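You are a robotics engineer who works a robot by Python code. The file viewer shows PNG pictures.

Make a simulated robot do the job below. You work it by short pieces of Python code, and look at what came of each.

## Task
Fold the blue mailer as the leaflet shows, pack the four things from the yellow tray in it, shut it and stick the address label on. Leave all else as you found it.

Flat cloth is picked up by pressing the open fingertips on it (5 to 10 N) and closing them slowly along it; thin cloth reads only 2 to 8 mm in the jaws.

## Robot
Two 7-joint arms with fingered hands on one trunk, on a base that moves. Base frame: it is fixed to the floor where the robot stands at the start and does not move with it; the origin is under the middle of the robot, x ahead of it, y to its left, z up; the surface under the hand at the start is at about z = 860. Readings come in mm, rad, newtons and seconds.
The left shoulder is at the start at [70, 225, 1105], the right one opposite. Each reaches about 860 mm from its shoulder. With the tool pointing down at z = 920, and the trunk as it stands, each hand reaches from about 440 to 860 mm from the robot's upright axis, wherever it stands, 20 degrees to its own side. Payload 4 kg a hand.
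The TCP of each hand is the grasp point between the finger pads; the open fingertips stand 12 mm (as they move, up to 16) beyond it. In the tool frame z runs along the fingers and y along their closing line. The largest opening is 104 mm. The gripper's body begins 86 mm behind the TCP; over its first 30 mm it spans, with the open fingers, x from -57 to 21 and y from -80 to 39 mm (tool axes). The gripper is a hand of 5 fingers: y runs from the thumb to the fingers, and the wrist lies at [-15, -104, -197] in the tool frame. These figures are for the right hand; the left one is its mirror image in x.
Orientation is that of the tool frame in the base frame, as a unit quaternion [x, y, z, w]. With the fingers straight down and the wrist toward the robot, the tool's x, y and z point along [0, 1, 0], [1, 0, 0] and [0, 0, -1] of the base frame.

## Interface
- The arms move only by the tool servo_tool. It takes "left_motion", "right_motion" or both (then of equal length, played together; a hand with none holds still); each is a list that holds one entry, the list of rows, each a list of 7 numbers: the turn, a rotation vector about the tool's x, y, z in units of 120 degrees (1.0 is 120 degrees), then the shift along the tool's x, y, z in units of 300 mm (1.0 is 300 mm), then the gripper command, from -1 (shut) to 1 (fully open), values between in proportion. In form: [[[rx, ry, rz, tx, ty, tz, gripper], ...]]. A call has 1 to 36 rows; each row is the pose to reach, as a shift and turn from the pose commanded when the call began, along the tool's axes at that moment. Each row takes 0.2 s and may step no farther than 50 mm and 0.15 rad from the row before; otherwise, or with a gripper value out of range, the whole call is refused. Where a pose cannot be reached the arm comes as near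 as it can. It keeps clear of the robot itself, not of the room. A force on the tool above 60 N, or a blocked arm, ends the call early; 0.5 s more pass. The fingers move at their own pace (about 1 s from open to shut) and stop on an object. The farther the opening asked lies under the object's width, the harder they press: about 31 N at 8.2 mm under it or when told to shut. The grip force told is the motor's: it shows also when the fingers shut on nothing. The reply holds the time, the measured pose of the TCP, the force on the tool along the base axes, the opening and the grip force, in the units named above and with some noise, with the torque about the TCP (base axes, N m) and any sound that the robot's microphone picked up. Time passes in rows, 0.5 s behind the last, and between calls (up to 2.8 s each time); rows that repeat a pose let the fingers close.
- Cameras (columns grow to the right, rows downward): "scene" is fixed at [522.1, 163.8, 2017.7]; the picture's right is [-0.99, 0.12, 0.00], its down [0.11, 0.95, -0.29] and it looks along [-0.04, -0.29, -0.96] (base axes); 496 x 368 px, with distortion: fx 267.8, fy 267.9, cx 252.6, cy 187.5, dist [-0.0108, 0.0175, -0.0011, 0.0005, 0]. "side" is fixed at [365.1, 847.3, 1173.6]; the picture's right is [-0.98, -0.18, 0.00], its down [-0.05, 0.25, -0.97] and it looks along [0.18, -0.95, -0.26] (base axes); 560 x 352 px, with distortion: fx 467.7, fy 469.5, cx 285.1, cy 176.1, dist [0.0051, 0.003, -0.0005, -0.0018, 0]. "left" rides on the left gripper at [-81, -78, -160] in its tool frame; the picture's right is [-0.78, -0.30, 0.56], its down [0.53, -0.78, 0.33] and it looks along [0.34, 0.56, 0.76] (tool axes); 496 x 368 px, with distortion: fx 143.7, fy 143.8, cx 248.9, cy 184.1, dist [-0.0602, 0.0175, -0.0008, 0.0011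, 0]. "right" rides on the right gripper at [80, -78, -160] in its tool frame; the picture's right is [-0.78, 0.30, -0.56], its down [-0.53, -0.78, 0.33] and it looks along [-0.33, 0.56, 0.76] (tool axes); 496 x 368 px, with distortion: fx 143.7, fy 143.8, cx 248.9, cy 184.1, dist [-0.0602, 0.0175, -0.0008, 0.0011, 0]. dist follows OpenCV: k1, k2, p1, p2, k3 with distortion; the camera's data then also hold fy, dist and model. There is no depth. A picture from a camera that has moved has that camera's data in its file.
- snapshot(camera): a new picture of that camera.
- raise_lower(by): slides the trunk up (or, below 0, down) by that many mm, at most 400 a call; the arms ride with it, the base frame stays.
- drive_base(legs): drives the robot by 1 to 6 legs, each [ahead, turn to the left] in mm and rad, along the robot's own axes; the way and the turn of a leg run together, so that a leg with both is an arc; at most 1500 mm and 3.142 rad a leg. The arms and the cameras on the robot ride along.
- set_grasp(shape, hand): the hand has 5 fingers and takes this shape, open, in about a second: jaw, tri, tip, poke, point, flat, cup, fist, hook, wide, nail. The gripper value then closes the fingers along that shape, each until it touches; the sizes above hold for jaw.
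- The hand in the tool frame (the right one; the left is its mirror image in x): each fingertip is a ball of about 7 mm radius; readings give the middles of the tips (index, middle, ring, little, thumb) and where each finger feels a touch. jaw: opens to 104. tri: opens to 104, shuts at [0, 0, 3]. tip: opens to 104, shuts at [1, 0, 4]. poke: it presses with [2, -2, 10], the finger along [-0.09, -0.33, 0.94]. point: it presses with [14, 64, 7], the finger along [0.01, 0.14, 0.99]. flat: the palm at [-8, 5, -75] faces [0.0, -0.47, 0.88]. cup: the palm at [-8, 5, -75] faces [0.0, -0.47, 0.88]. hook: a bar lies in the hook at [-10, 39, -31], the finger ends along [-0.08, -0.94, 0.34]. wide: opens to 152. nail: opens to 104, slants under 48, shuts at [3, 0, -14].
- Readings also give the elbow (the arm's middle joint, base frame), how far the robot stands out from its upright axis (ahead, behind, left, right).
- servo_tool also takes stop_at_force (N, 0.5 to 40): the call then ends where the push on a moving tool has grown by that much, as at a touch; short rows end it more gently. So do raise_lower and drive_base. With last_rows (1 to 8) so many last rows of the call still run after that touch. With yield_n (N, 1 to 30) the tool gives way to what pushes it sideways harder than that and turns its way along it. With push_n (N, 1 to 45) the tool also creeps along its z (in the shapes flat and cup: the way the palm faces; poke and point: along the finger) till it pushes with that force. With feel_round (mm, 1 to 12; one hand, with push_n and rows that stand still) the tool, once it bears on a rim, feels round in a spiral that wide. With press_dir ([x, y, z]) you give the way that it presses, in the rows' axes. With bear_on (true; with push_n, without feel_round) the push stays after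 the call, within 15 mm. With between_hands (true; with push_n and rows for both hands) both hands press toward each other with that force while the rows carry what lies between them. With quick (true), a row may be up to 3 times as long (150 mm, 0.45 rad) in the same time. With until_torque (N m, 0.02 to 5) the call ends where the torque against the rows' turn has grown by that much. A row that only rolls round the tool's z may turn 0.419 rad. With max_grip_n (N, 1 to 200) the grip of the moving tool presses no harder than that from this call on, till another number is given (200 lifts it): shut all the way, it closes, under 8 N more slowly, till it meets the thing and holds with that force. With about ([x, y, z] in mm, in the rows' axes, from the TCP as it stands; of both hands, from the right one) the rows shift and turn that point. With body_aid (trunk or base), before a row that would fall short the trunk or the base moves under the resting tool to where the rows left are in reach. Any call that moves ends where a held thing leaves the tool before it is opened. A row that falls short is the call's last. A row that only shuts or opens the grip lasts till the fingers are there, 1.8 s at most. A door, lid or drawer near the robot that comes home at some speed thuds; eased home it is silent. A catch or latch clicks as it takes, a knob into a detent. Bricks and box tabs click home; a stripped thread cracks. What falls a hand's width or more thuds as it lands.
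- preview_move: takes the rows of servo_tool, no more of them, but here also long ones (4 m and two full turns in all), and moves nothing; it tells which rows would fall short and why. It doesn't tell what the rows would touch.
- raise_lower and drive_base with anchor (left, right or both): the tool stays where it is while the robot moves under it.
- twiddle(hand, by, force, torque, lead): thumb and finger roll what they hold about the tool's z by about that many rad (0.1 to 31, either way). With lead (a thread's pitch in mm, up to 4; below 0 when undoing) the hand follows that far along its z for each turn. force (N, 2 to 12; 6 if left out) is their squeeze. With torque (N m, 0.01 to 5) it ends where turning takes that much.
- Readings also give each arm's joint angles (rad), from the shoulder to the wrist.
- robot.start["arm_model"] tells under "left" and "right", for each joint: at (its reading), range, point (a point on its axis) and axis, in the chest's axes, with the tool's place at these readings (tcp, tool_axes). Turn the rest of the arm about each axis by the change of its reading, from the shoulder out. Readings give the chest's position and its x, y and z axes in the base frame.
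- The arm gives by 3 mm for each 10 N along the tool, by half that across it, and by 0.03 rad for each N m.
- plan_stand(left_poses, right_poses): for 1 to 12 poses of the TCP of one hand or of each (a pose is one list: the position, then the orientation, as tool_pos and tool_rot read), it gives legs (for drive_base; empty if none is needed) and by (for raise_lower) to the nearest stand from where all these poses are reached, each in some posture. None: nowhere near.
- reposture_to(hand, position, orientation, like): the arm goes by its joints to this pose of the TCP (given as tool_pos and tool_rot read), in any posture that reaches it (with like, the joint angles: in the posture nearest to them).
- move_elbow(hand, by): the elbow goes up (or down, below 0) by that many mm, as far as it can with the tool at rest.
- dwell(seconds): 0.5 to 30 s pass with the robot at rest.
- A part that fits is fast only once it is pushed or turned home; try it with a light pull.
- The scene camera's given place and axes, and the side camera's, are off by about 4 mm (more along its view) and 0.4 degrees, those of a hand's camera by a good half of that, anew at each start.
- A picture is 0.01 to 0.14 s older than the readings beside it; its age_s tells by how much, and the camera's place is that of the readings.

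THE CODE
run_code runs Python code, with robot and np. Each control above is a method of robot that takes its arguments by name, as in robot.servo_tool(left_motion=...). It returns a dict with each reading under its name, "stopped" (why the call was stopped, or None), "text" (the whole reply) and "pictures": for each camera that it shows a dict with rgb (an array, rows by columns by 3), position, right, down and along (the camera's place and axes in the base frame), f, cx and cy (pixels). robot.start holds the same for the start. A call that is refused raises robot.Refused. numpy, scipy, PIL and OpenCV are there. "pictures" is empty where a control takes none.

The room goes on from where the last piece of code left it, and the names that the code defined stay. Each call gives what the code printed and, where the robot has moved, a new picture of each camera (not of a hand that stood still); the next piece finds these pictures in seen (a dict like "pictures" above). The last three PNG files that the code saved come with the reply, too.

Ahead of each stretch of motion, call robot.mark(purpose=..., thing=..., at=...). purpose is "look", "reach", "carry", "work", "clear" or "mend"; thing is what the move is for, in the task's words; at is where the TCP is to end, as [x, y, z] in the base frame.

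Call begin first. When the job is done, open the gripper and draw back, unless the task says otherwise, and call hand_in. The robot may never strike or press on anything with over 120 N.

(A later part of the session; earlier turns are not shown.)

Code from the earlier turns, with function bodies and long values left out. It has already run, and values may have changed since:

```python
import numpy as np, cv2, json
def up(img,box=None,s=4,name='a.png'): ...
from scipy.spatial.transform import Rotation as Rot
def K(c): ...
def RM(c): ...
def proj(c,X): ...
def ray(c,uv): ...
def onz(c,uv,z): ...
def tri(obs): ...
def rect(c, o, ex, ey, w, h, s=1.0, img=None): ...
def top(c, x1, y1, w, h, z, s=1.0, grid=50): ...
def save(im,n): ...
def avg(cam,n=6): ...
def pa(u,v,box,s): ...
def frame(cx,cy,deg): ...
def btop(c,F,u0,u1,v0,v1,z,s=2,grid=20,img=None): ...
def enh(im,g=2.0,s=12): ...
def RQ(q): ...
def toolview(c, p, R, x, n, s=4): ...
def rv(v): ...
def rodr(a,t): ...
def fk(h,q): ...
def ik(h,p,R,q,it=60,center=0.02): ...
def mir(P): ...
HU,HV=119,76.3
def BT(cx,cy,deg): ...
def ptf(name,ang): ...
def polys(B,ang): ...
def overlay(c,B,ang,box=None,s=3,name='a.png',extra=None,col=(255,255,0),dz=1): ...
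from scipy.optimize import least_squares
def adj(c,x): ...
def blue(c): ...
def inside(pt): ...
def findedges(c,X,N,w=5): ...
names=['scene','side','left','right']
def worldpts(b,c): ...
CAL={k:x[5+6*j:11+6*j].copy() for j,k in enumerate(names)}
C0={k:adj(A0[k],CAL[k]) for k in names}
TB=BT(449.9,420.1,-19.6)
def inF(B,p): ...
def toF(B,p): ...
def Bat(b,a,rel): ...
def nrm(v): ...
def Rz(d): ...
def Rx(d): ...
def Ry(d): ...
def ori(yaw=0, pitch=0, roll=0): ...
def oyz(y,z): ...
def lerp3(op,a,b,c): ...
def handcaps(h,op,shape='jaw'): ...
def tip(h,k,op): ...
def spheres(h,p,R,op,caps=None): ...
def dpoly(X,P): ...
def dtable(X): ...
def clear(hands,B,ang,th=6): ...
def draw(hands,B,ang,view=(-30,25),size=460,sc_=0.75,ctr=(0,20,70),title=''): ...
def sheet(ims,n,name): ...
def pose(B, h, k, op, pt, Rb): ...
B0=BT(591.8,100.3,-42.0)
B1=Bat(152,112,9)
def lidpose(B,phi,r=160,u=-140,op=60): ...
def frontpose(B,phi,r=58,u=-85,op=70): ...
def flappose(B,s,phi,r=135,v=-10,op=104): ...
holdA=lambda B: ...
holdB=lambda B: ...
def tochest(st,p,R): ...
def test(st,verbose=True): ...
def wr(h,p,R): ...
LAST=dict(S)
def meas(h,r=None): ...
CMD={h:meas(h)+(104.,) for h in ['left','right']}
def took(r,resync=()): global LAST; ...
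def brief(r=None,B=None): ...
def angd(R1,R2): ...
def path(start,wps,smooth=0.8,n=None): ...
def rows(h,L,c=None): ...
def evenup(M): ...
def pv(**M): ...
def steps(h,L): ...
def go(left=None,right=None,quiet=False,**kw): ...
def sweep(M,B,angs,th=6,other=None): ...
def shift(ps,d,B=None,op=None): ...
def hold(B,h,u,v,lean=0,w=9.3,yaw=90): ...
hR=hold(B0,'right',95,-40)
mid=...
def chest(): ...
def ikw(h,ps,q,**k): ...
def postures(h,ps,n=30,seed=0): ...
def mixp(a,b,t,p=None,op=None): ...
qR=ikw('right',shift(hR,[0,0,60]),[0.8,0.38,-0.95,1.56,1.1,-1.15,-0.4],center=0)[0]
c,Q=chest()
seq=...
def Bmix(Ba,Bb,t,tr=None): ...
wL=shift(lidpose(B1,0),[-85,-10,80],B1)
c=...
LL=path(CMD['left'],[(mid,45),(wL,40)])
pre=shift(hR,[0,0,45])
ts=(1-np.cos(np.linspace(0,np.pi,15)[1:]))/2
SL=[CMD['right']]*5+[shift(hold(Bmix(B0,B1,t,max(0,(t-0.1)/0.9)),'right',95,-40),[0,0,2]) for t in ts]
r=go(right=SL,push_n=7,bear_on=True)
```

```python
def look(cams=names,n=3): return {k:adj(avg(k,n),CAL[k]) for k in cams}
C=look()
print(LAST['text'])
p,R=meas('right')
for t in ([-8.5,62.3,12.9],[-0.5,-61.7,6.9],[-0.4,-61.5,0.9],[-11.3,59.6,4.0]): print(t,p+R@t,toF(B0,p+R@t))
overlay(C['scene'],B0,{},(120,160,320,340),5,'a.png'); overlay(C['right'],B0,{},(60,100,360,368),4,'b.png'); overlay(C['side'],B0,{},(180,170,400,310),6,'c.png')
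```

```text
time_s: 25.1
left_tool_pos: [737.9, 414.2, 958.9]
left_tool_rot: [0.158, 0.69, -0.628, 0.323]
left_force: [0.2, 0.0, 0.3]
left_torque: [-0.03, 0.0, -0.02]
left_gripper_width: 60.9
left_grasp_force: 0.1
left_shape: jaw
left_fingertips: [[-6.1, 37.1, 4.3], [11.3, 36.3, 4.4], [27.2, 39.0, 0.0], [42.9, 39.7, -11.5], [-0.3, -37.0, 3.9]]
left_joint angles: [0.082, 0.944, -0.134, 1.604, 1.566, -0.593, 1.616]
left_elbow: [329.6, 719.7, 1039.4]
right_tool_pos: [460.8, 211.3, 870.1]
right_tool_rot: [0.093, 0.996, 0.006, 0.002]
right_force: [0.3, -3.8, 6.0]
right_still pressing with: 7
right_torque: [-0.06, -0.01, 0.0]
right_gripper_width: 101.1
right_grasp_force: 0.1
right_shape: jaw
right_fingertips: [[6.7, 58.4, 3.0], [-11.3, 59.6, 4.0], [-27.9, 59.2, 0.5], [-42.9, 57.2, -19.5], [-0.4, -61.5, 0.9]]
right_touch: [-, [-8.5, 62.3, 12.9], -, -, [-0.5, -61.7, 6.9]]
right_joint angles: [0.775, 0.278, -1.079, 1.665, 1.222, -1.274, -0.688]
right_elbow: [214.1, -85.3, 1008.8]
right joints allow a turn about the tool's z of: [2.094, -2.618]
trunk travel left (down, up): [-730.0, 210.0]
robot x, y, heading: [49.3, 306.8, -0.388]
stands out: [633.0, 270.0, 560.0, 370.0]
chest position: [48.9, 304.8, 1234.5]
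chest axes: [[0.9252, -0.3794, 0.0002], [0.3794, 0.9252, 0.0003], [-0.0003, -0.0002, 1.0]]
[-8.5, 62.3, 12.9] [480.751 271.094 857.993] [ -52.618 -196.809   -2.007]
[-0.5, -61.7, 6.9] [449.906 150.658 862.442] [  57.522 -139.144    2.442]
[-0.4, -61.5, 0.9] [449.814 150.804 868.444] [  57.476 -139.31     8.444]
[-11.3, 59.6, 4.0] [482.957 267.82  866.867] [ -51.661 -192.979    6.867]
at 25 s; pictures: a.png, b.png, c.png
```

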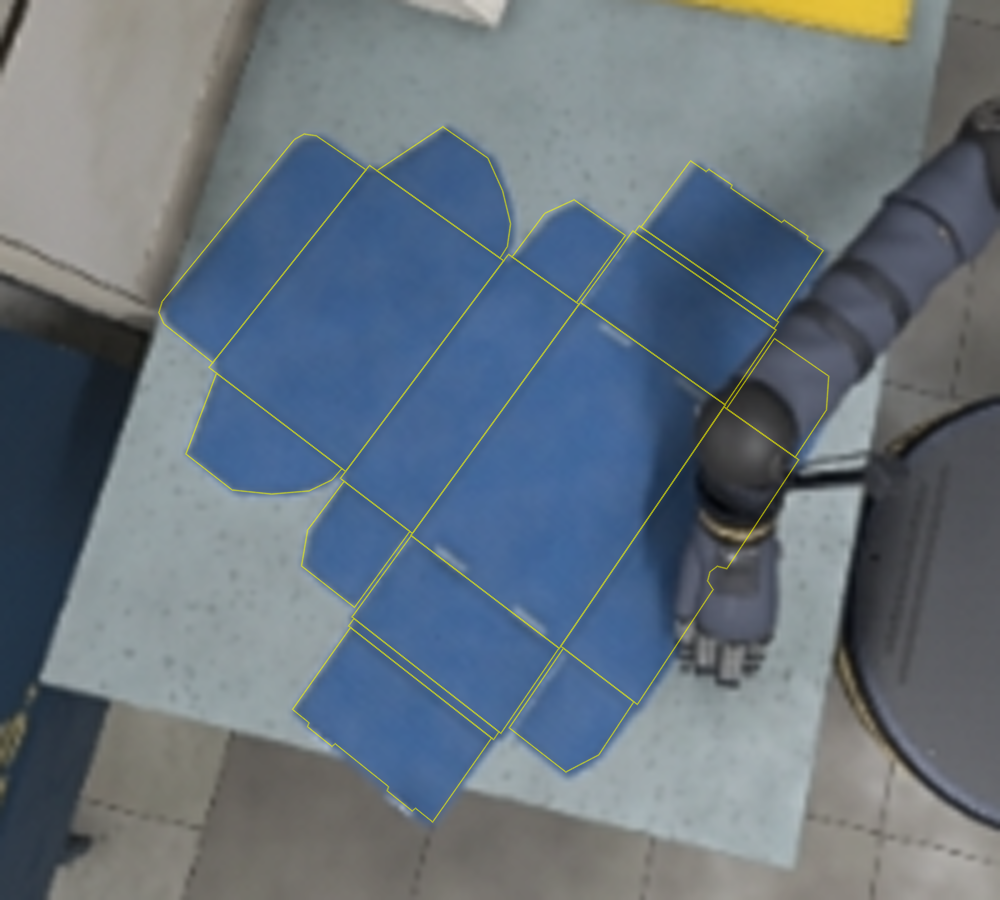

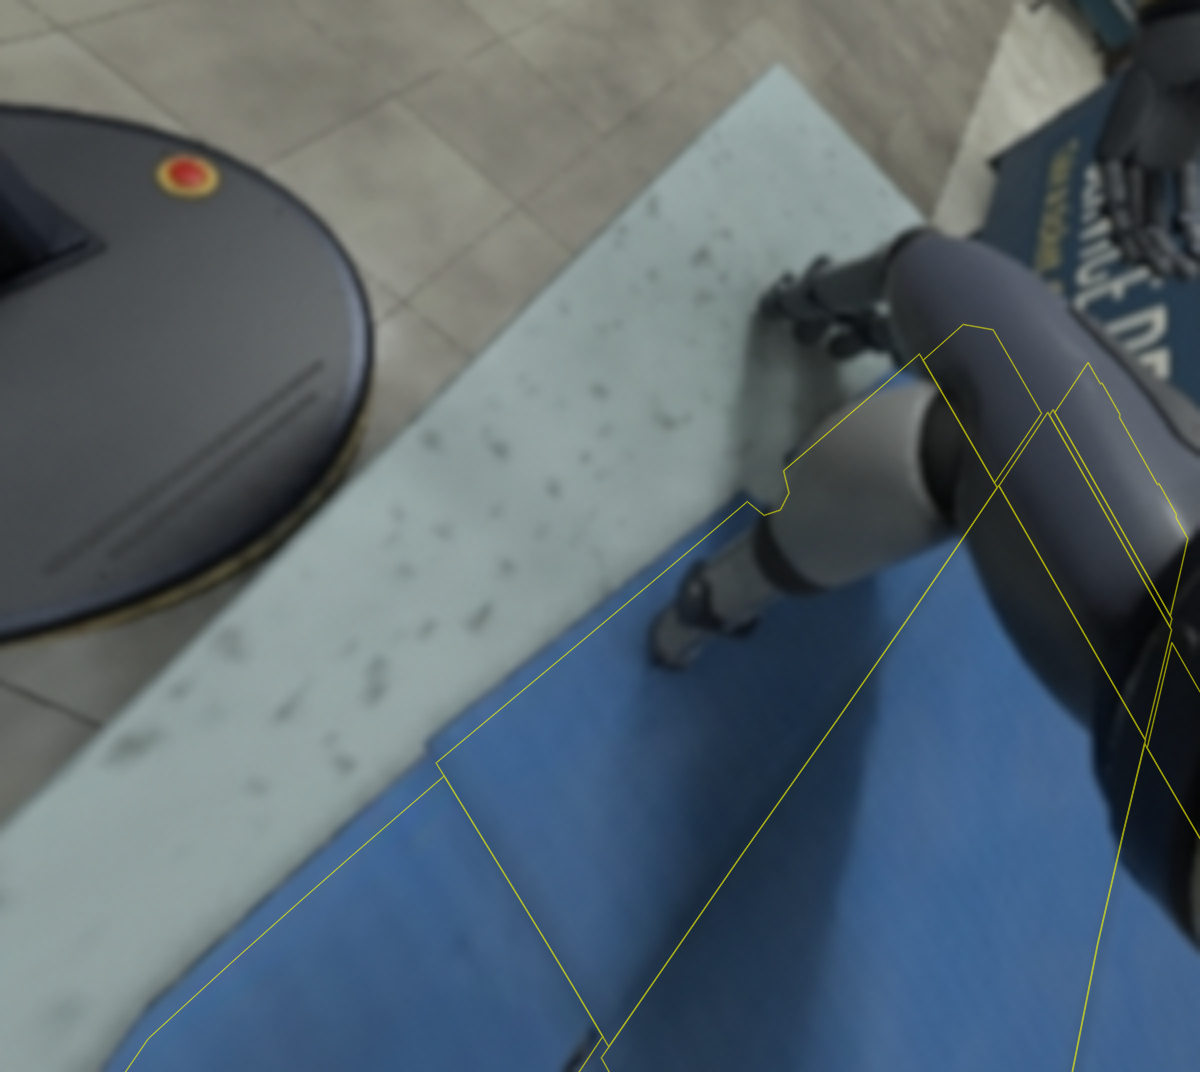

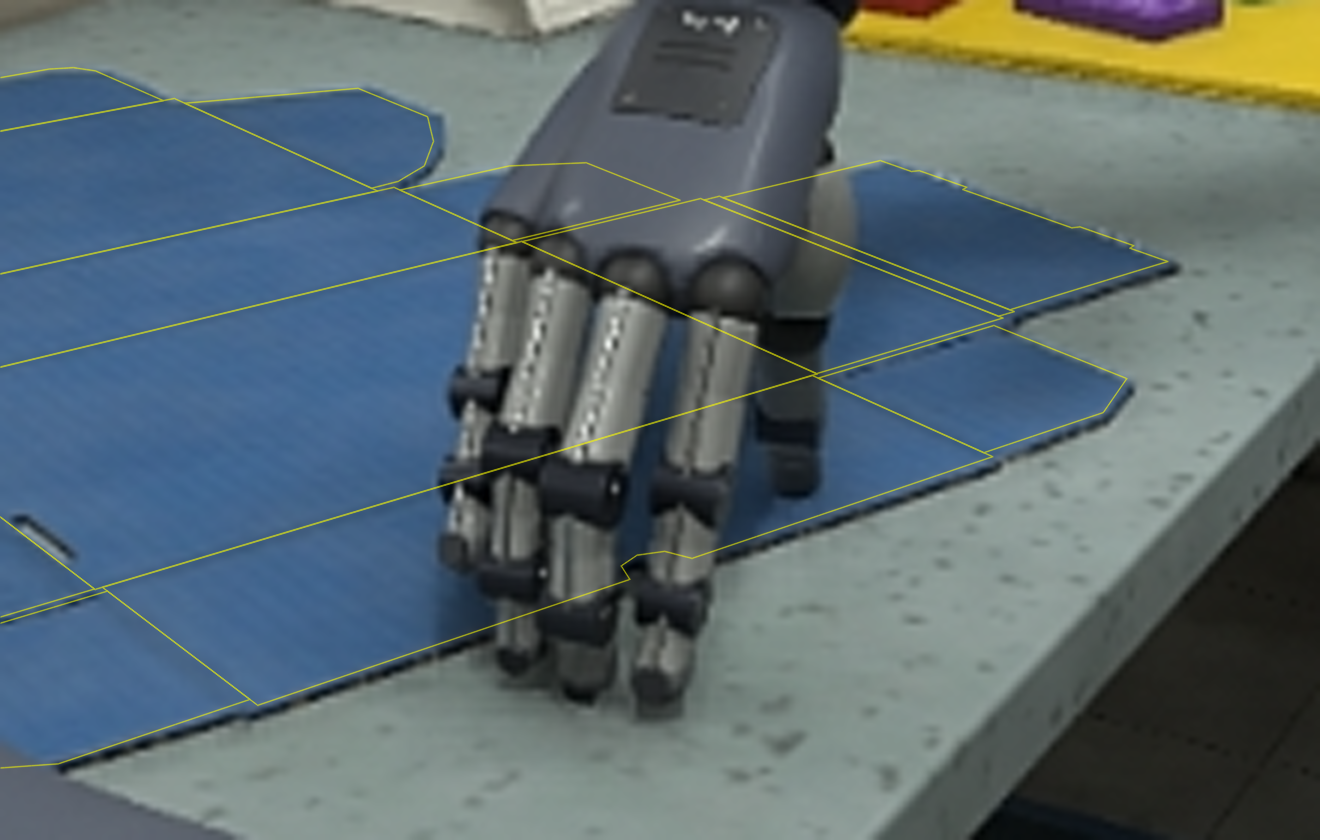

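```python
def fitflat(C,B,zb=859.5,sel=None):
    b=np.array([B[0][0],B[0][1],np.degrees(np.arctan2(B[1][1,1],B[1][0,1])),zb,0.004])
    for it in range(3):
        E={k:findedges(c,*worldpts(b,c),w=5) for k,c in C.items()}
        def f(x):
            bb=b.copy(); bb[:3]=x; r=[]
            for k,c in C.items():
                uv=proj(c,worldpts(bb,c)[0]); r+=[(uv[i]-p)@n for i,p,n in E[k]]
            return np.array(r)
        s=least_squares(f,b[:3],loss='cauchy',f_scale=0.7); b[:3]=s.x
    print({k:len(E[k]) for k in E},b[:3],np.median(np.abs(s.fun))); return BT(*b[:3])
for k in names:
    try: fitflat({k:C[k]},B0)
    except Exception as e: print(k,e)
B0b=fitflat(C,B0)
print(toF(TB,polys(B0b,{})['innerL'])[:,:2].round(1))
save(btop(C['scene'],(TB[0],TB[1][:,0],TB[1][:,1]),-80,80,220,440,1,5,10),'a.png')
save(btop(C0['side'],(TB[0],TB[1][:,0],TB[1][:,1]),-80,80,220,440,1,5,10),'b.png')
```

```text
{'scene': 109} [589.477 103.47  -42.479] 0.1676345315210211
{'side': 88} [589.511 102.64  -42.46 ] 0.24143880504207813
{'left': 81} [587.995 101.663 -42.484] 0.168259637226163
numpy/_core/fromnumeric.py:3860: RuntimeWarning: Mean of empty slice.
  return _methods._mean(a, axis=axis, dtype=dtype,
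numpy/_core/_methods.py:144: RuntimeWarning: invalid value encountered in scalar divide
  ret = ret.dtype.type(ret / rcount)
{'right': 0} [757.123 289.785 -42.896] nan
{'scene': 109, 'side': 88, 'left': 81, 'right': 14} [589.266 102.936 -42.453] 0.21477280430796014
[[ 36.1 250.6]
 [-32.6 280.6]
 [-26.  296.3]
 [-28.4 298.4]
 [-18.7 321.4]
 [-15.5 321.2]
 [  5.4 370.9]
 [  3.  373. ]
 [ 12.8 396. ]
 [ 15.9 395.8]
 [ 22.5 411.5]
 [ 92.  383.3]]
at 25 s; pictures: a.png, b.png
```

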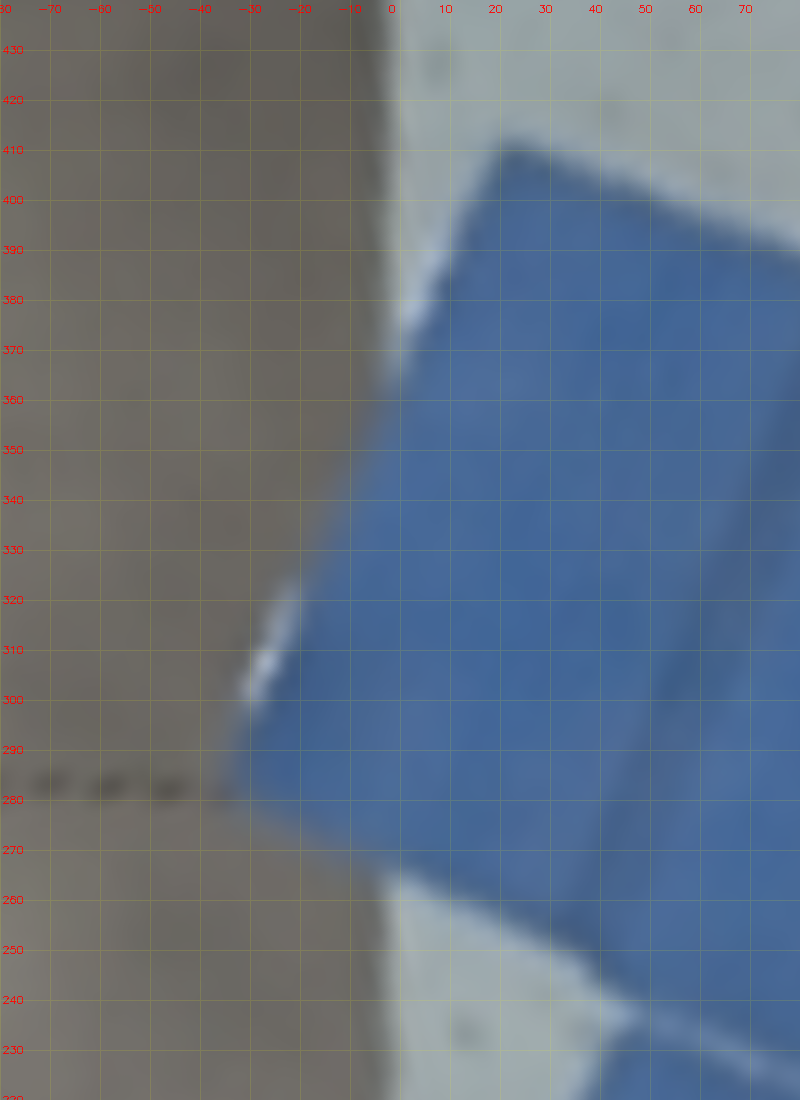

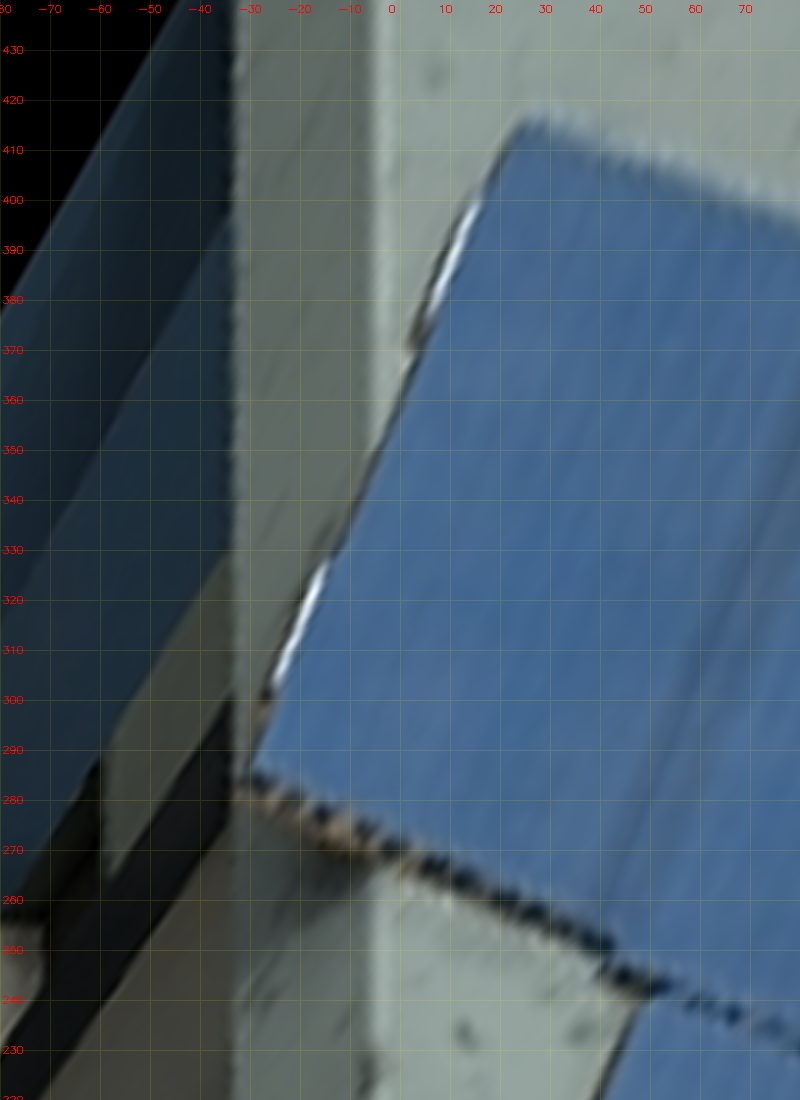

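```python
ZT=859.3
TB=BT(*(inF(TB,[-3,0,0])[:2]),-19.6); B0b=BT(B0b[0][0],B0b[0][1],-42.45); B1=Bat(152,112,9)
pin=(inF(TB,[-16,292,2.5]),TB[1]@oyz([0,0,-1],[1,0,0]),44.)
LL=path(CMD['left'],[(shift(pin,[-45,0,8],TB),30),(shift(pin,[-22,0,0],TB),15),(pin,8)],smooth=0.6)
hov=hold(B1,'right',95,-42,lean=25,w=36)
LR=path(CMD['right'],[(shift(CMD['right'],[0,0,20]),10),(hov,10,0.06)],smooth=0.6,n=len(LL))
sweep({'left':LL,'right':LR},B0b,{},5)
pc=toF(B0b,pin[0]); Rc=B0b[1].T@pin[1]; print(pc)
pend=(inF(B1,pc),B1[1]@Rc,0.)
pv(left=LL+[mixp(pin,pend,t) for t in (0.25,0.5,0.75,1)]+[shift(pend,[-60,0,0],B1),shift(lidpose(B1,0),[-150,-100,40],B1),shift(lidpose(B1,-6),[-70,-10,0],B1)]+[lidpose(B1,p) for p in (-6,45,90,135)],right=LR)
robot.mark(purpose='mend',thing='blue mailer',at=pin[0].round().tolist())
r=go(left=LL,right=LR); print(r['left_fingertips'])
```

```text
0 ['r.t2-front 0', 'r.m2-TABLE 2']
12 ['l.m2-TABLE 5']
[-270.859  -55.195    2.5  ]
24 rows; left hand would fall short: row 8, 9, 10, 11, 12, 13 (row 8: the arm is stretched; short by 6.0 mm and 0.052 rad; another posture of the arm reaches the last pose; with body_aid the robot looks for a place from which the rows are in reach)
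left fingertips at the last pose, as now bent (base frame): [[500.0, 385.0, 979.0], [503.0, 391.0, 964.0], [507.0, 401.0, 951.0], [510.0, 418.0, 941.0], [429.0, 383.0, 956.0]]
right fingertips at the last pose, as now bent (base frame): [[460.0, 272.0, 895.0], [476.0, 270.0, 901.0], [490.0, 267.0, 912.0], [495.0, 264.0, 936.0], [444.0, 154.0, 896.0]]
t 27.3 stopped: None
  left pos [744.  383.7 877.1] err [12.6 43.7 15.3] 4.0deg F [-0.3, -0.5, 0.3] T [-0.01, -0.01, 0.02] w 44.0 gf 0.0 q [ 1.03  0.54 -0.55  0.17  1.64 -1.61  1.03]
  right pos [457.2 214.5 893.2] err [ 1.2 -0.3 -5.8] 12.0deg F [0.2, -0.2, -0.1] T [-0.01, -0.01, 0.0] w 103.5 gf 0.0 q [ 0.74  0.35 -1.09  1.88  1.03 -1.19 -0.63]
  > left hand out of reach, approached as far as the arm can: row 8 (row 8: the arm is stretched; short by 7.0 mm and 0.052 rad)
  > left joints allow a turn about the tool's z of: [1.571, 0.0]
  > right joints allow a turn about the tool's z of: [1.92, -3.142]
[[-6.1, 29.5, 4.8], [10.7, 29.6, 3.9], [27.1, 29.7, 0.8], [42.8, 32.1, -12.1], [0.1, -30.2, 3.6]]
at 27 s; pictures: scene, right, left, side
```

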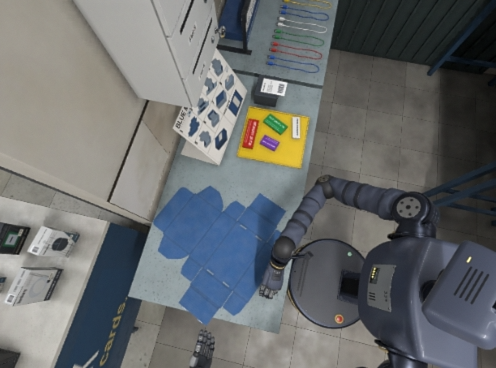

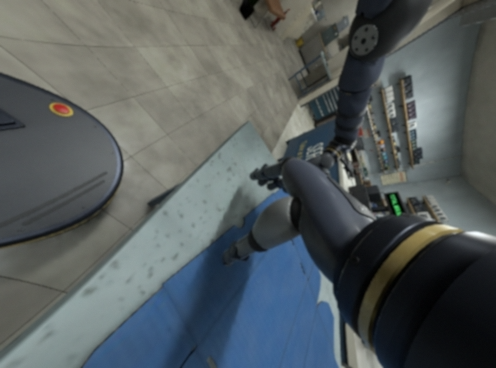

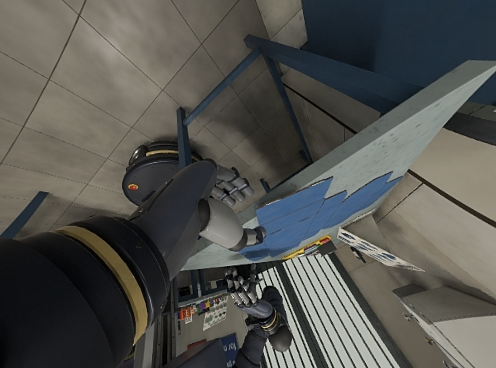

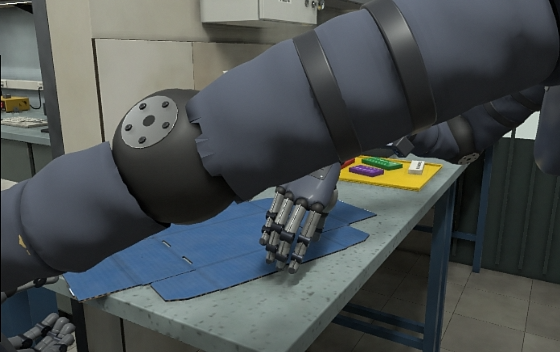

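```python
def resync(h):
    p,R=meas(h); CMD[h]=(p,R,CMD[h][2])
def pv(quiet=False,**M):
    M=evenup(M); N=len(next(iter(M.values()))); idx=np.unique(np.round(np.linspace(0,N-1,min(N,36))).astype(int))
    r=robot.preview_move(**{h+'_motion':[rows(h,[L[i] for i in idx])] for h,L in M.items()}); t=r['text'].split('\n')
    ok='every row is in reach' in r['text']
    if not(ok and quiet): print(N,'rows;',[l for l in t if 'fingertips at' not in l])
    return ok
def go(left=None,right=None,quiet=False,check=True,**kw):
    M=evenup({h:L for h,L in (('left',left),('right',right)) if L}); N=len(next(iter(M.values())))
    for h in M:
        s=steps(h,M[h]); assert s[0]<49.9 and s[1]<0.149,(h,s)
    if check: assert pv(quiet=True,**M),'preview not clean; nothing moved'
    k=int(np.ceil(N/36)); cuts=np.linspace(0,N,k+1).round().astype(int)
    for a,b in zip(cuts,cuts[1:]):
        r=took(robot.servo_tool(**{h+'_motion':[rows(h,L[a:b])] for h,L in M.items()},**kw))
        short=bool(r['stopped']) or 'out of reach' in r['text']
        for h,L in M.items():
            CMD[h]=L[b-1]
            if short or 'push_n' in kw or 'yield_n' in kw:
                p,R=meas(h); F=np.array(r[h+'_force']); z=R[:,2]
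                if np.linalg.norm(F)<2.0: F=F*0
                CMD[h]=(p-0.15*F-0.15*z*(F@z),R if short or 'yield_n' in kw else L[b-1][1],L[b-1][2])
        if short: brief(); return r
    if not quiet: brief()
    return r
r=took(robot.dwell(seconds=0.5)) if False else None
resync('left'); resync('right')
pin=(inF(TB,[-18,290.5,2.5]),TB[1]@Rz(18)@oyz([0,0,-1],[1,0,0]),44.)
back=lambda ps,d:(ps[0]-ps[1][:,2]*d,ps[1],ps[2])
LL=path(CMD['left'],[(back(pin,30),15,0.08),(pin,8)],smooth=0.6)
LR=path(CMD['right'],[(hov,10,0.06)],smooth=0.6,n=len(LL))
sweep({'left':LL,'right':LR},B0b,{},5)
pc=toF(B0b,pin[0]); Rc=B0b[1].T@pin[1]; print(pc)
pend=(inF(B1,pc),B1[1]@Rc,0.)
ok=pv(left=LL+[mixp(pin,pend,t) for t in (0.25,0.5,0.75,1)]+[back(pend,60),shift(lidpose(B1,0),[-150,-100,40],B1),shift(lidpose(B1,-6),[-70,-10,0],B1)]+[lidpose(B1,p) for p in (-6,45,90,135)],right=LR)
if ok:
    robot.mark(purpose='mend',thing='blue mailer',at=pin[0].round().tolist())
    r=go(left=LL,right=LR); print(r['left_fingertips'])
```

```text
8 ['l.r2-TABLE 2']
[-272.119  -57.354    2.5  ]
20 rows; ['every row is in reach']
t 29.5 stopped: None
  left pos [731.1 342.4 860.3] err [ 0.5 -0.  -1.5] 0.3deg F [-1.2, 0.4, 0.0] T [0.0, 0.02, 0.01] w 44.0 gf 0.1 q [ 0.59  0.67 -0.41  0.93  1.72 -1.28  1.59]
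  right pos [456.1 212.  899.1] err [ 0.1 -2.8  0.1] 0.5deg F [-0.2, 0.2, 0.9] T [-0.01, -0.05, -0.02] w 103.5 gf 0.0 q [ 0.69  0.4  -1.12  2.01  0.82 -1.1  -0.63]
  > left joints allow a turn about the tool's z of: [2.094, -0.349]
  > right joints allow a turn about the tool's z of: [1.571, -3.491]
[[-6.1, 29.5, 4.8], [10.7, 29.6, 3.9], [27.1, 29.7, 0.8], [42.8, 32.1, -12.1], [0.1, -30.2, 3.6]]
at 30 s; pictures: scene, right, left, side
```

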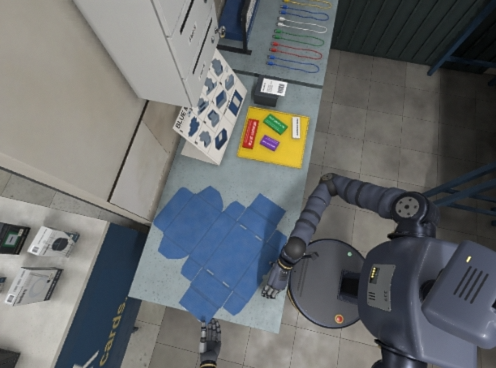

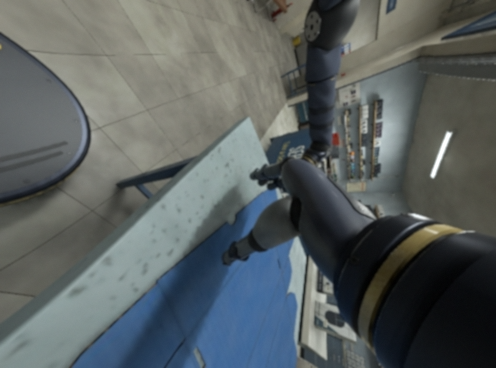

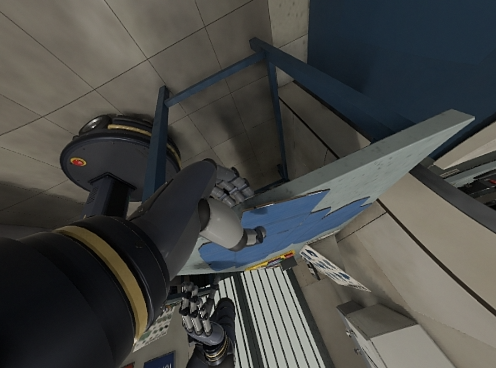

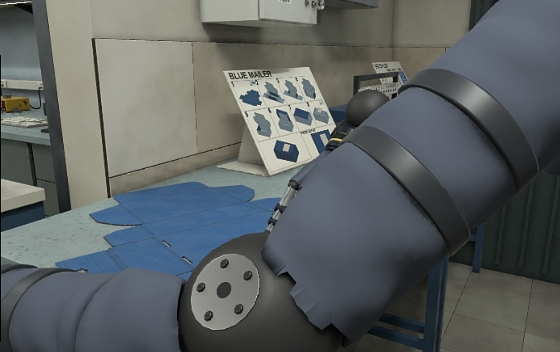

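```python
robot.mark(purpose='mend',thing='blue mailer',at=pin[0].round().tolist())
r=go(left=[shift(pin,[0,0,0],op=0.)],max_grip_n=20); print(r['left_fingertips'])
C=look(['left','scene'])
overlay(C['left'],B0b,{},(170,140,350,290),6,'a.png')
```

```text
t 31.8 stopped: None
  left pos [731.1 342.6 860.3] err [ 0.5  0.2 -1.5] 0.3deg F [0.2, -0.5, 0.4] T [0.01, -0.06, 0.01] w 0.1 gf 19.9 q [ 0.59  0.67 -0.41  0.93  1.72 -1.28  1.6 ]
  right pos [456.  212.2 899.3] err [-0.  -2.6  0.3] 0.4deg F [-0.1, -0.2, 0.5] T [-0.01, -0.03, 0.0] w 103.5 gf 0.0 q [ 0.69  0.4  -1.12  2.01  0.82 -1.1  -0.63]
  > left_mean force: [0.0, 0.02, -0.05]
  > left_touch: [[-6.4, 1.3, 4.9], [11.3, 0.1, 3.3], [25.0, 0.0, 7.9], -, [-0.2, -1.9, 1.8]]
  > right_mean force: [0.01, -0.02, 0.07]
  > left joints allow a turn about the tool's z of: [2.094, -0.349]
[[-6.5, 4.3, 4.7], [10.3, 5.9, 3.3], [26.7, 0.9, 1.1], [42.4, 1.9, -11.0], [-1.0, -6.6, 2.2]]
at 32 s; pictures: scene, left, side, a.png
```

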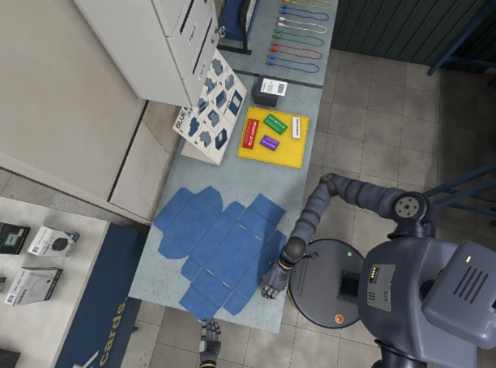

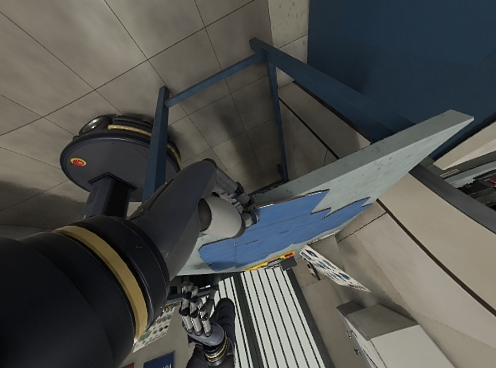

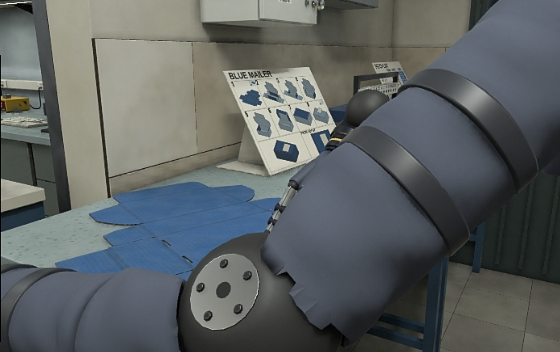

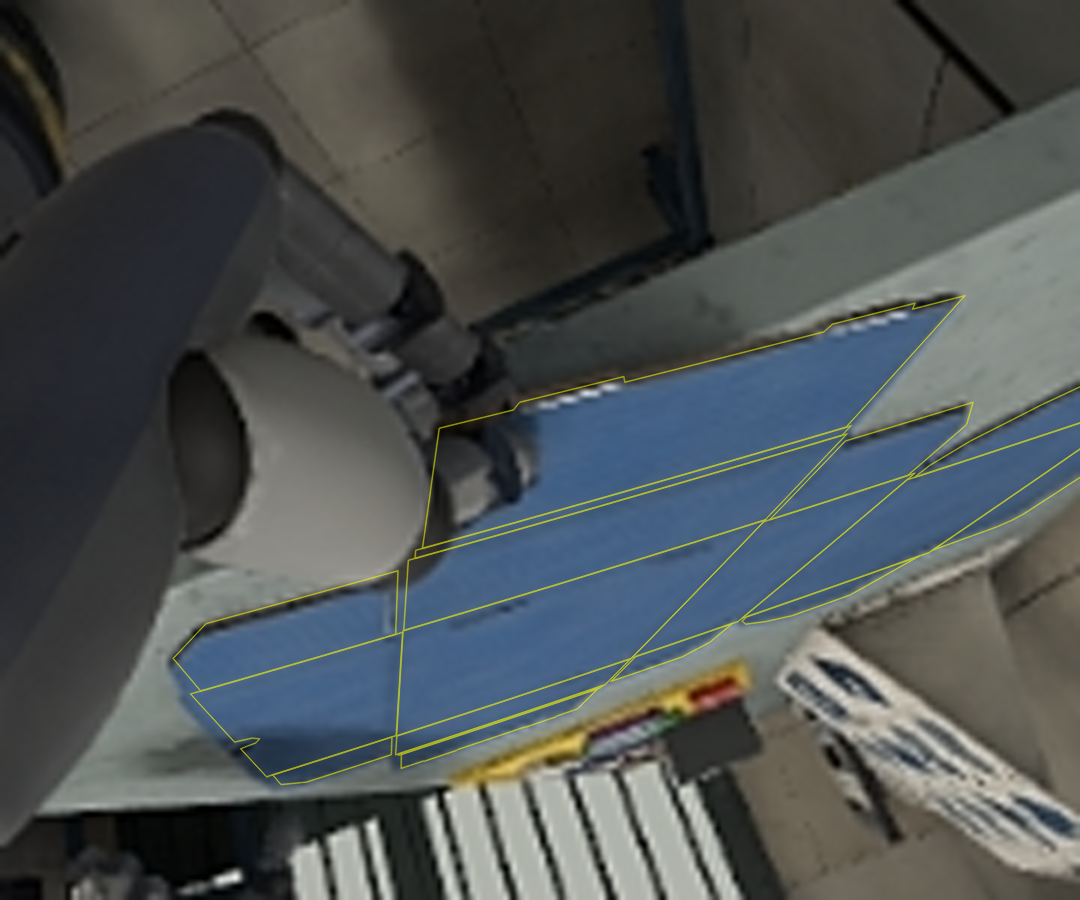

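```python
p0=CMD['left']; ts=(1-np.cos(np.linspace(0,np.pi,17)[1:]))/2
LL=[]
for t in ts:
    tr=1-(1-t)**1.25
    m=mixp(p0,pend,tr); LL.append((p0[0]+(pend[0]-p0[0])*t+TB[1][:,0]*(-12*np.sin(np.pi*t)**0.7),m[1],0.))
LL[-1]=pend
robot.mark(purpose='carry',thing='blue mailer',at=pend[0].round().tolist())
r=go(left=LL+[pend]*2)
C=look()
overlay(C['scene'],B1,{},(140,170,340,368),5,'a.png')
```

```text
t 35.7 stopped: None
  left pos [498.6 520.  861.5] err [-0.5 -0.2 -0.3] 0.1deg F [0.5, -0.4, 0.3] T [0.01, 0.01, -0.01] w 0.1 gf 20.4 q [-0.99  0.77  0.45  1.99  1.86 -0.62  1.82]
  right pos [456.  212.6 900.6] err [-0.  -2.2  1.6] 0.4deg F [0.6, 0.0, 0.6] T [-0.01, -0.02, 0.03] w 103.5 gf 0.1 q [ 0.69  0.4  -1.13  2.01  0.82 -1.1  -0.63]
  > left_mean force: [-0.11, 0.03, -0.03]
  > left_touch: [[-5.8, 1.5, 4.3], [10.3, -0.4, 3.1], [24.2, 0.2, 7.3], -, [0.4, -2.6, 2.6]]
  > right_mean force: [0.4, -0.1, -0.05]
  > left joints allow a turn about the tool's z of: [4.189, -2.094]
at 36 s; pictures: scene, left, side, a.png
```

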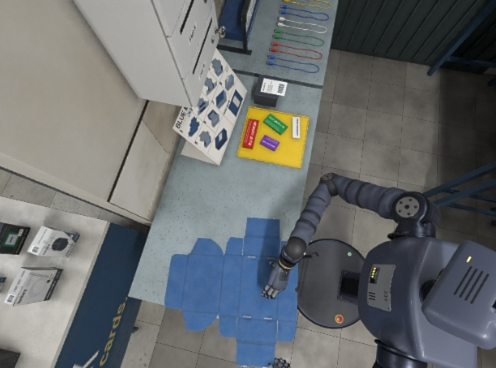

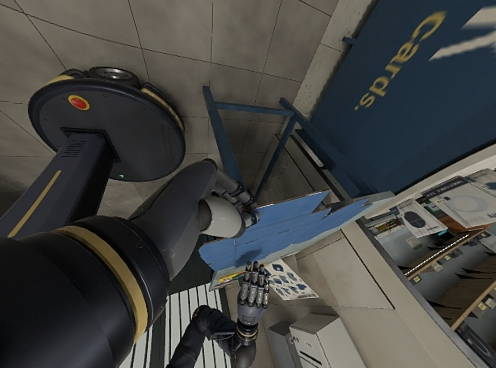

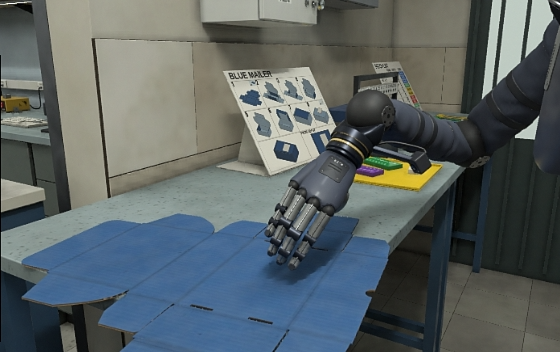

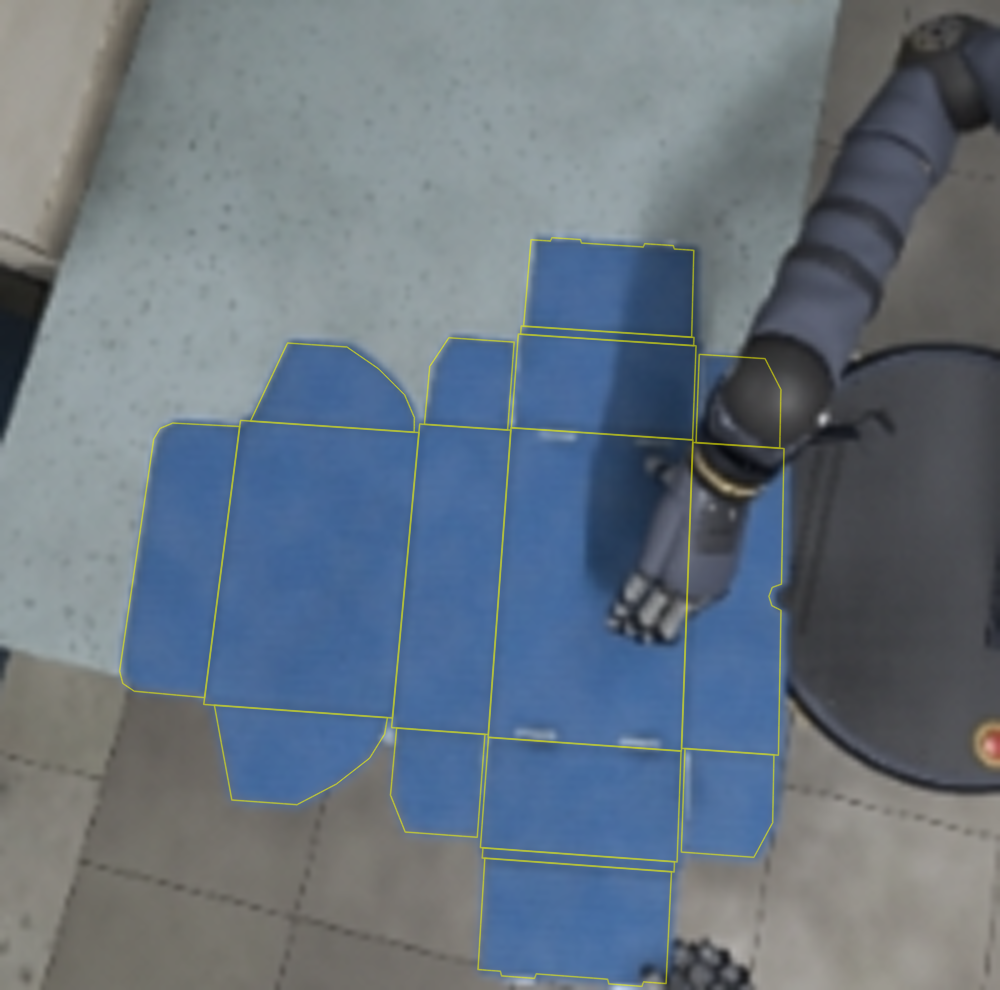

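```python
B1=fitflat({k:C[k] for k in ['scene','side','left']},B1,zb=859.3)
print('base',toF(TB,polys(B1,{})['base'])[:,:2].round(),'\nwing',toF(TB,polys(B1,{})['wingL'])[:,:2].round().tolist())
def press(h,ps,n,rowsn=5,**kw):
    L=path(CMD[h],[(ps,12)],smooth=0.5)
    go(**{h:L},quiet=True)
    d=CMD[h][1].T@np.array([0,0,-1.])
    return go(**{h:[CMD[h]]*rowsn},push_n=n,bear_on=True,press_dir=d.tolist(),check=False,**kw)
hA=hold(B1,'right',92,-42,lean=25,w=11)
robot.mark(purpose='reach',thing='blue mailer',at=hA[0].round().tolist())
r=press('right',hA,10); print(r['right_fingertips'])
def touches(h,B):
    p,R=meas(h); t=LAST.get(h+'_touch')
    if isinstance(t,str):
        t=json.loads(t.replace(', -,',', null,').replace(', -,',', null,').replace('[-,','[null,').replace(', -]',', null]'))
    if t: print(h,'touch in box:',[None if not isinstance(x,(list,np.ndarray)) else toF(B,p+R@np.array(x)).round(1).tolist() for x in t])
    print(h,'tips in box:',toF(B,p+np.array(LAST[h+'_fingertips'])@R.T).round(1).tolist())
print(repr(LAST.get('right_touch'))); touches('right',B1)
```

```text
{'scene': 105, 'side': 53, 'left': 51} [503.143 241.312 -10.904] 0.3827754854786766
base [[ 47.  17.]
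 [283.  53.]
 [260. 204.]
 [ 24. 168.]] 
wing [[21.0, 249.0], [9.0, 248.0], [-10.0, 255.0], [-34.0, 276.0], [-54.0, 302.0], [-62.0, 352.0], [0.0, 385.0]]
t 38.2 stopped: None
  left pos [498.2 520.  861.7] err [-0.9 -0.2 -0.1] 0.2deg F [2.9, 0.5, -0.1] T [0.09, 0.03, 0.0] w 0.1 gf 19.7 q [-0.99  0.77  0.45  1.99  1.86 -0.62  1.82]
  right pos [452.9 215.5 872.7] err [-1.1 -0.   3.4] 0.5deg F [-2.4, -0.8, 12.0] T [-0.05, 0.08, -0.05] w 101.7 gf 0.1 q [ 0.64  0.4  -1.15  1.97  0.78 -1.03 -0.66]
  > left_mean force: [1.13, 0.25, -0.06]
  > left_touch: [[-6.2, 0.6, 4.3], [10.1, 0.7, 2.3], [24.2, -0.5, 7.4], -, [-0.4, -2.4, 2.9]]
  > right_mean force: [-1.72, -1.05, 7.54]
  > right_still pressing with: 10
  > right_touch: [[9.2, 62.4, 7.0], -, -, -, [1.8, -65.2, 6.4]]
  > right joints allow a turn about the tool's z of: [1.396, -3.491]
[[5.5, 58.7, 3.7], [-11.3, 59.6, 4.0], [-27.9, 59.2, 0.5], [-42.9, 57.2, -19.5], [-0.8, -61.1, 0.5]]
[[9.2, 62.4, 7.0], None, None, None, [1.8, -65.2, 6.4]]
right touch in box: [[-27.7, -50.8, 4.9], None, None, None, [99.8, -42.3, 5.0]]
right tips in box: [[-23.9, -48.8, 9.4], [-24.9, -33.5, 16.4], [-24.4, -20.0, 26.6], [-21.8, -15.0, 51.1], [95.9, -42.5, 11.5]]
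at 38 s; pictures: scene, right, left, side
```

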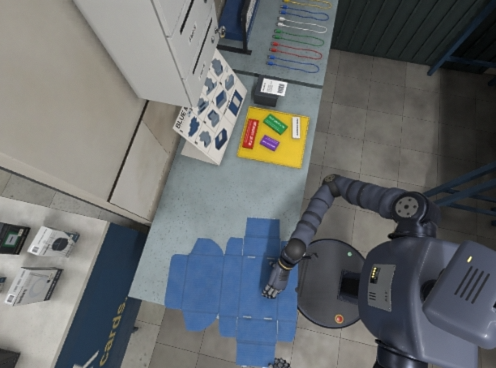

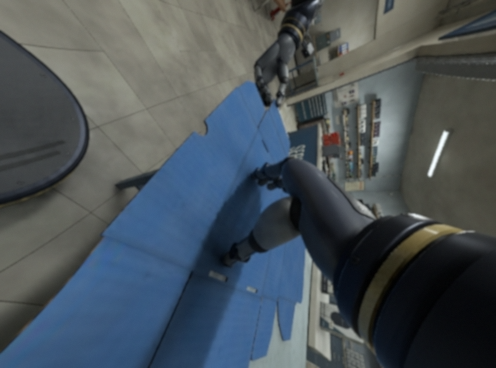

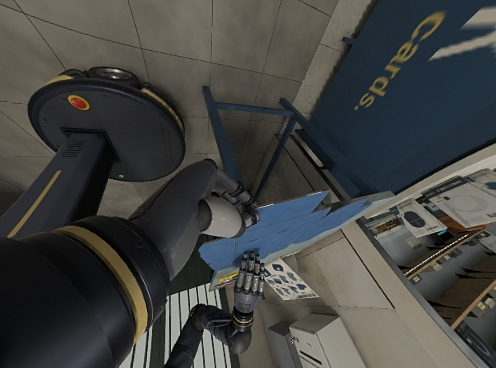

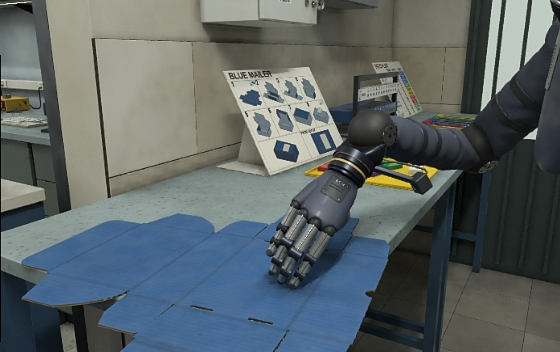

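```python
ZT=860.; TB=BT(TB[0][0],TB[0][1],-19.6); B1=BT(503.1,241.3,-10.9)
def lidpose(B,phi,r=170,u=-141,op=56):
    roll=np.interp(phi,[-10,0,90,135],[60,60,10,-10]); fw=np.interp(phi,[0,90,135],[25,20,15]); dn=np.interp(phi,[0,90,135],[0,10,20])
    Rb=Rz(fw)@Ry(dn)@Rx(-roll)@oyz([0,1,0],[1,0,0])
    return pose(B,'left','i',op,np.array([0,HV,1])+Rx(phi)@np.array([u,r,-7.5]),Rb)
p0=CMD['left']; l0=lidpose(B1,-4)
w1=shift(p0,[0,0,0],op=22); w2=shift(p0,[-22,0,0],B1,op=50)
w3=mixp(p0,l0,0.45,inF(B1,[-292,95,4]),56); w4=mixp(p0,l0,0.9,inF(B1,[-215,205,8]),56)
LA=path(p0,[(w1,10),(w2,14),(w3,40),(w4,35),(l0,22)],smooth=0.6)
RH={'right':CMD['right']}
sweep({'left':LA},B1,{},5,None)
phis=list(np.arange(-4,91,94/15))[1:]
LB=[lidpose(B1,p) for p in phis]
print(steps('left',LA+LB),len(LA))
for p in (0,20,45,70,90,110,120,130,135): print(p,clear({'left':lidpose(B1,p),**RH},B1,{'back':p},8))
pv(left=LA+LB+[lidpose(B1,p) for p in (105,120,135)])
sheet([draw({'left':x,**RH},B1,{'back':a},v,ctr=(-100,80,60)) for x,a in ((l0,0),(lidpose(B1,125),125)) for v in ((-25,25),(-90,5),(0,89))],3,'a.png')
```

```text
0 ['l.i2-innerL 3']
15 ['l.r2-TABLE 3']
(np.float64(37.882627988645424), np.float64(0.06664912308002044)) 16
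0 ['l.palm-ebL 7', 'l.i2-wingL -1', 'l.r2-TABLE 3', 'r.i2-base -4', 'r.i2-TABLE -2']
20 ['l.i0-wingL -5', 'r.i2-base -4', 'r.i2-TABLE -2']
45 ['l.i0-wingL -9', 'r.i2-base -4', 'r.i2-TABLE -2']
70 ['l.i0-wingL -10', 'r.i2-base -4', 'r.i2-TABLE -2']
90 ['l.i0-wingL -9', 'r.i2-base -4', 'r.i2-TABLE -2']
110 ['l.m2-wingL -8', 'r.i2-base -4', 'r.i2-TABLE -2']
120 ['l.m2-wingL -7', 'r.i2-base -4', 'r.i2-TABLE -2']
130 ['l.m2-wingL -8', 'r.i2-base -4', 'r.flange-lid -7', 'r.flange-tuck -6', 'r.flange-wingR -6', 'r.i2-TABLE -2']
135 ['l.m2-wingL -8', 'r.i2-base -4', 'r.flange-lid -26', 'r.flange-tuck -25', 'r.flange-wingR -24', 'r.i2-TABLE -2']
34 rows; ['every row is in reach']
at 38 s; pictures: scene, side, a.png
```

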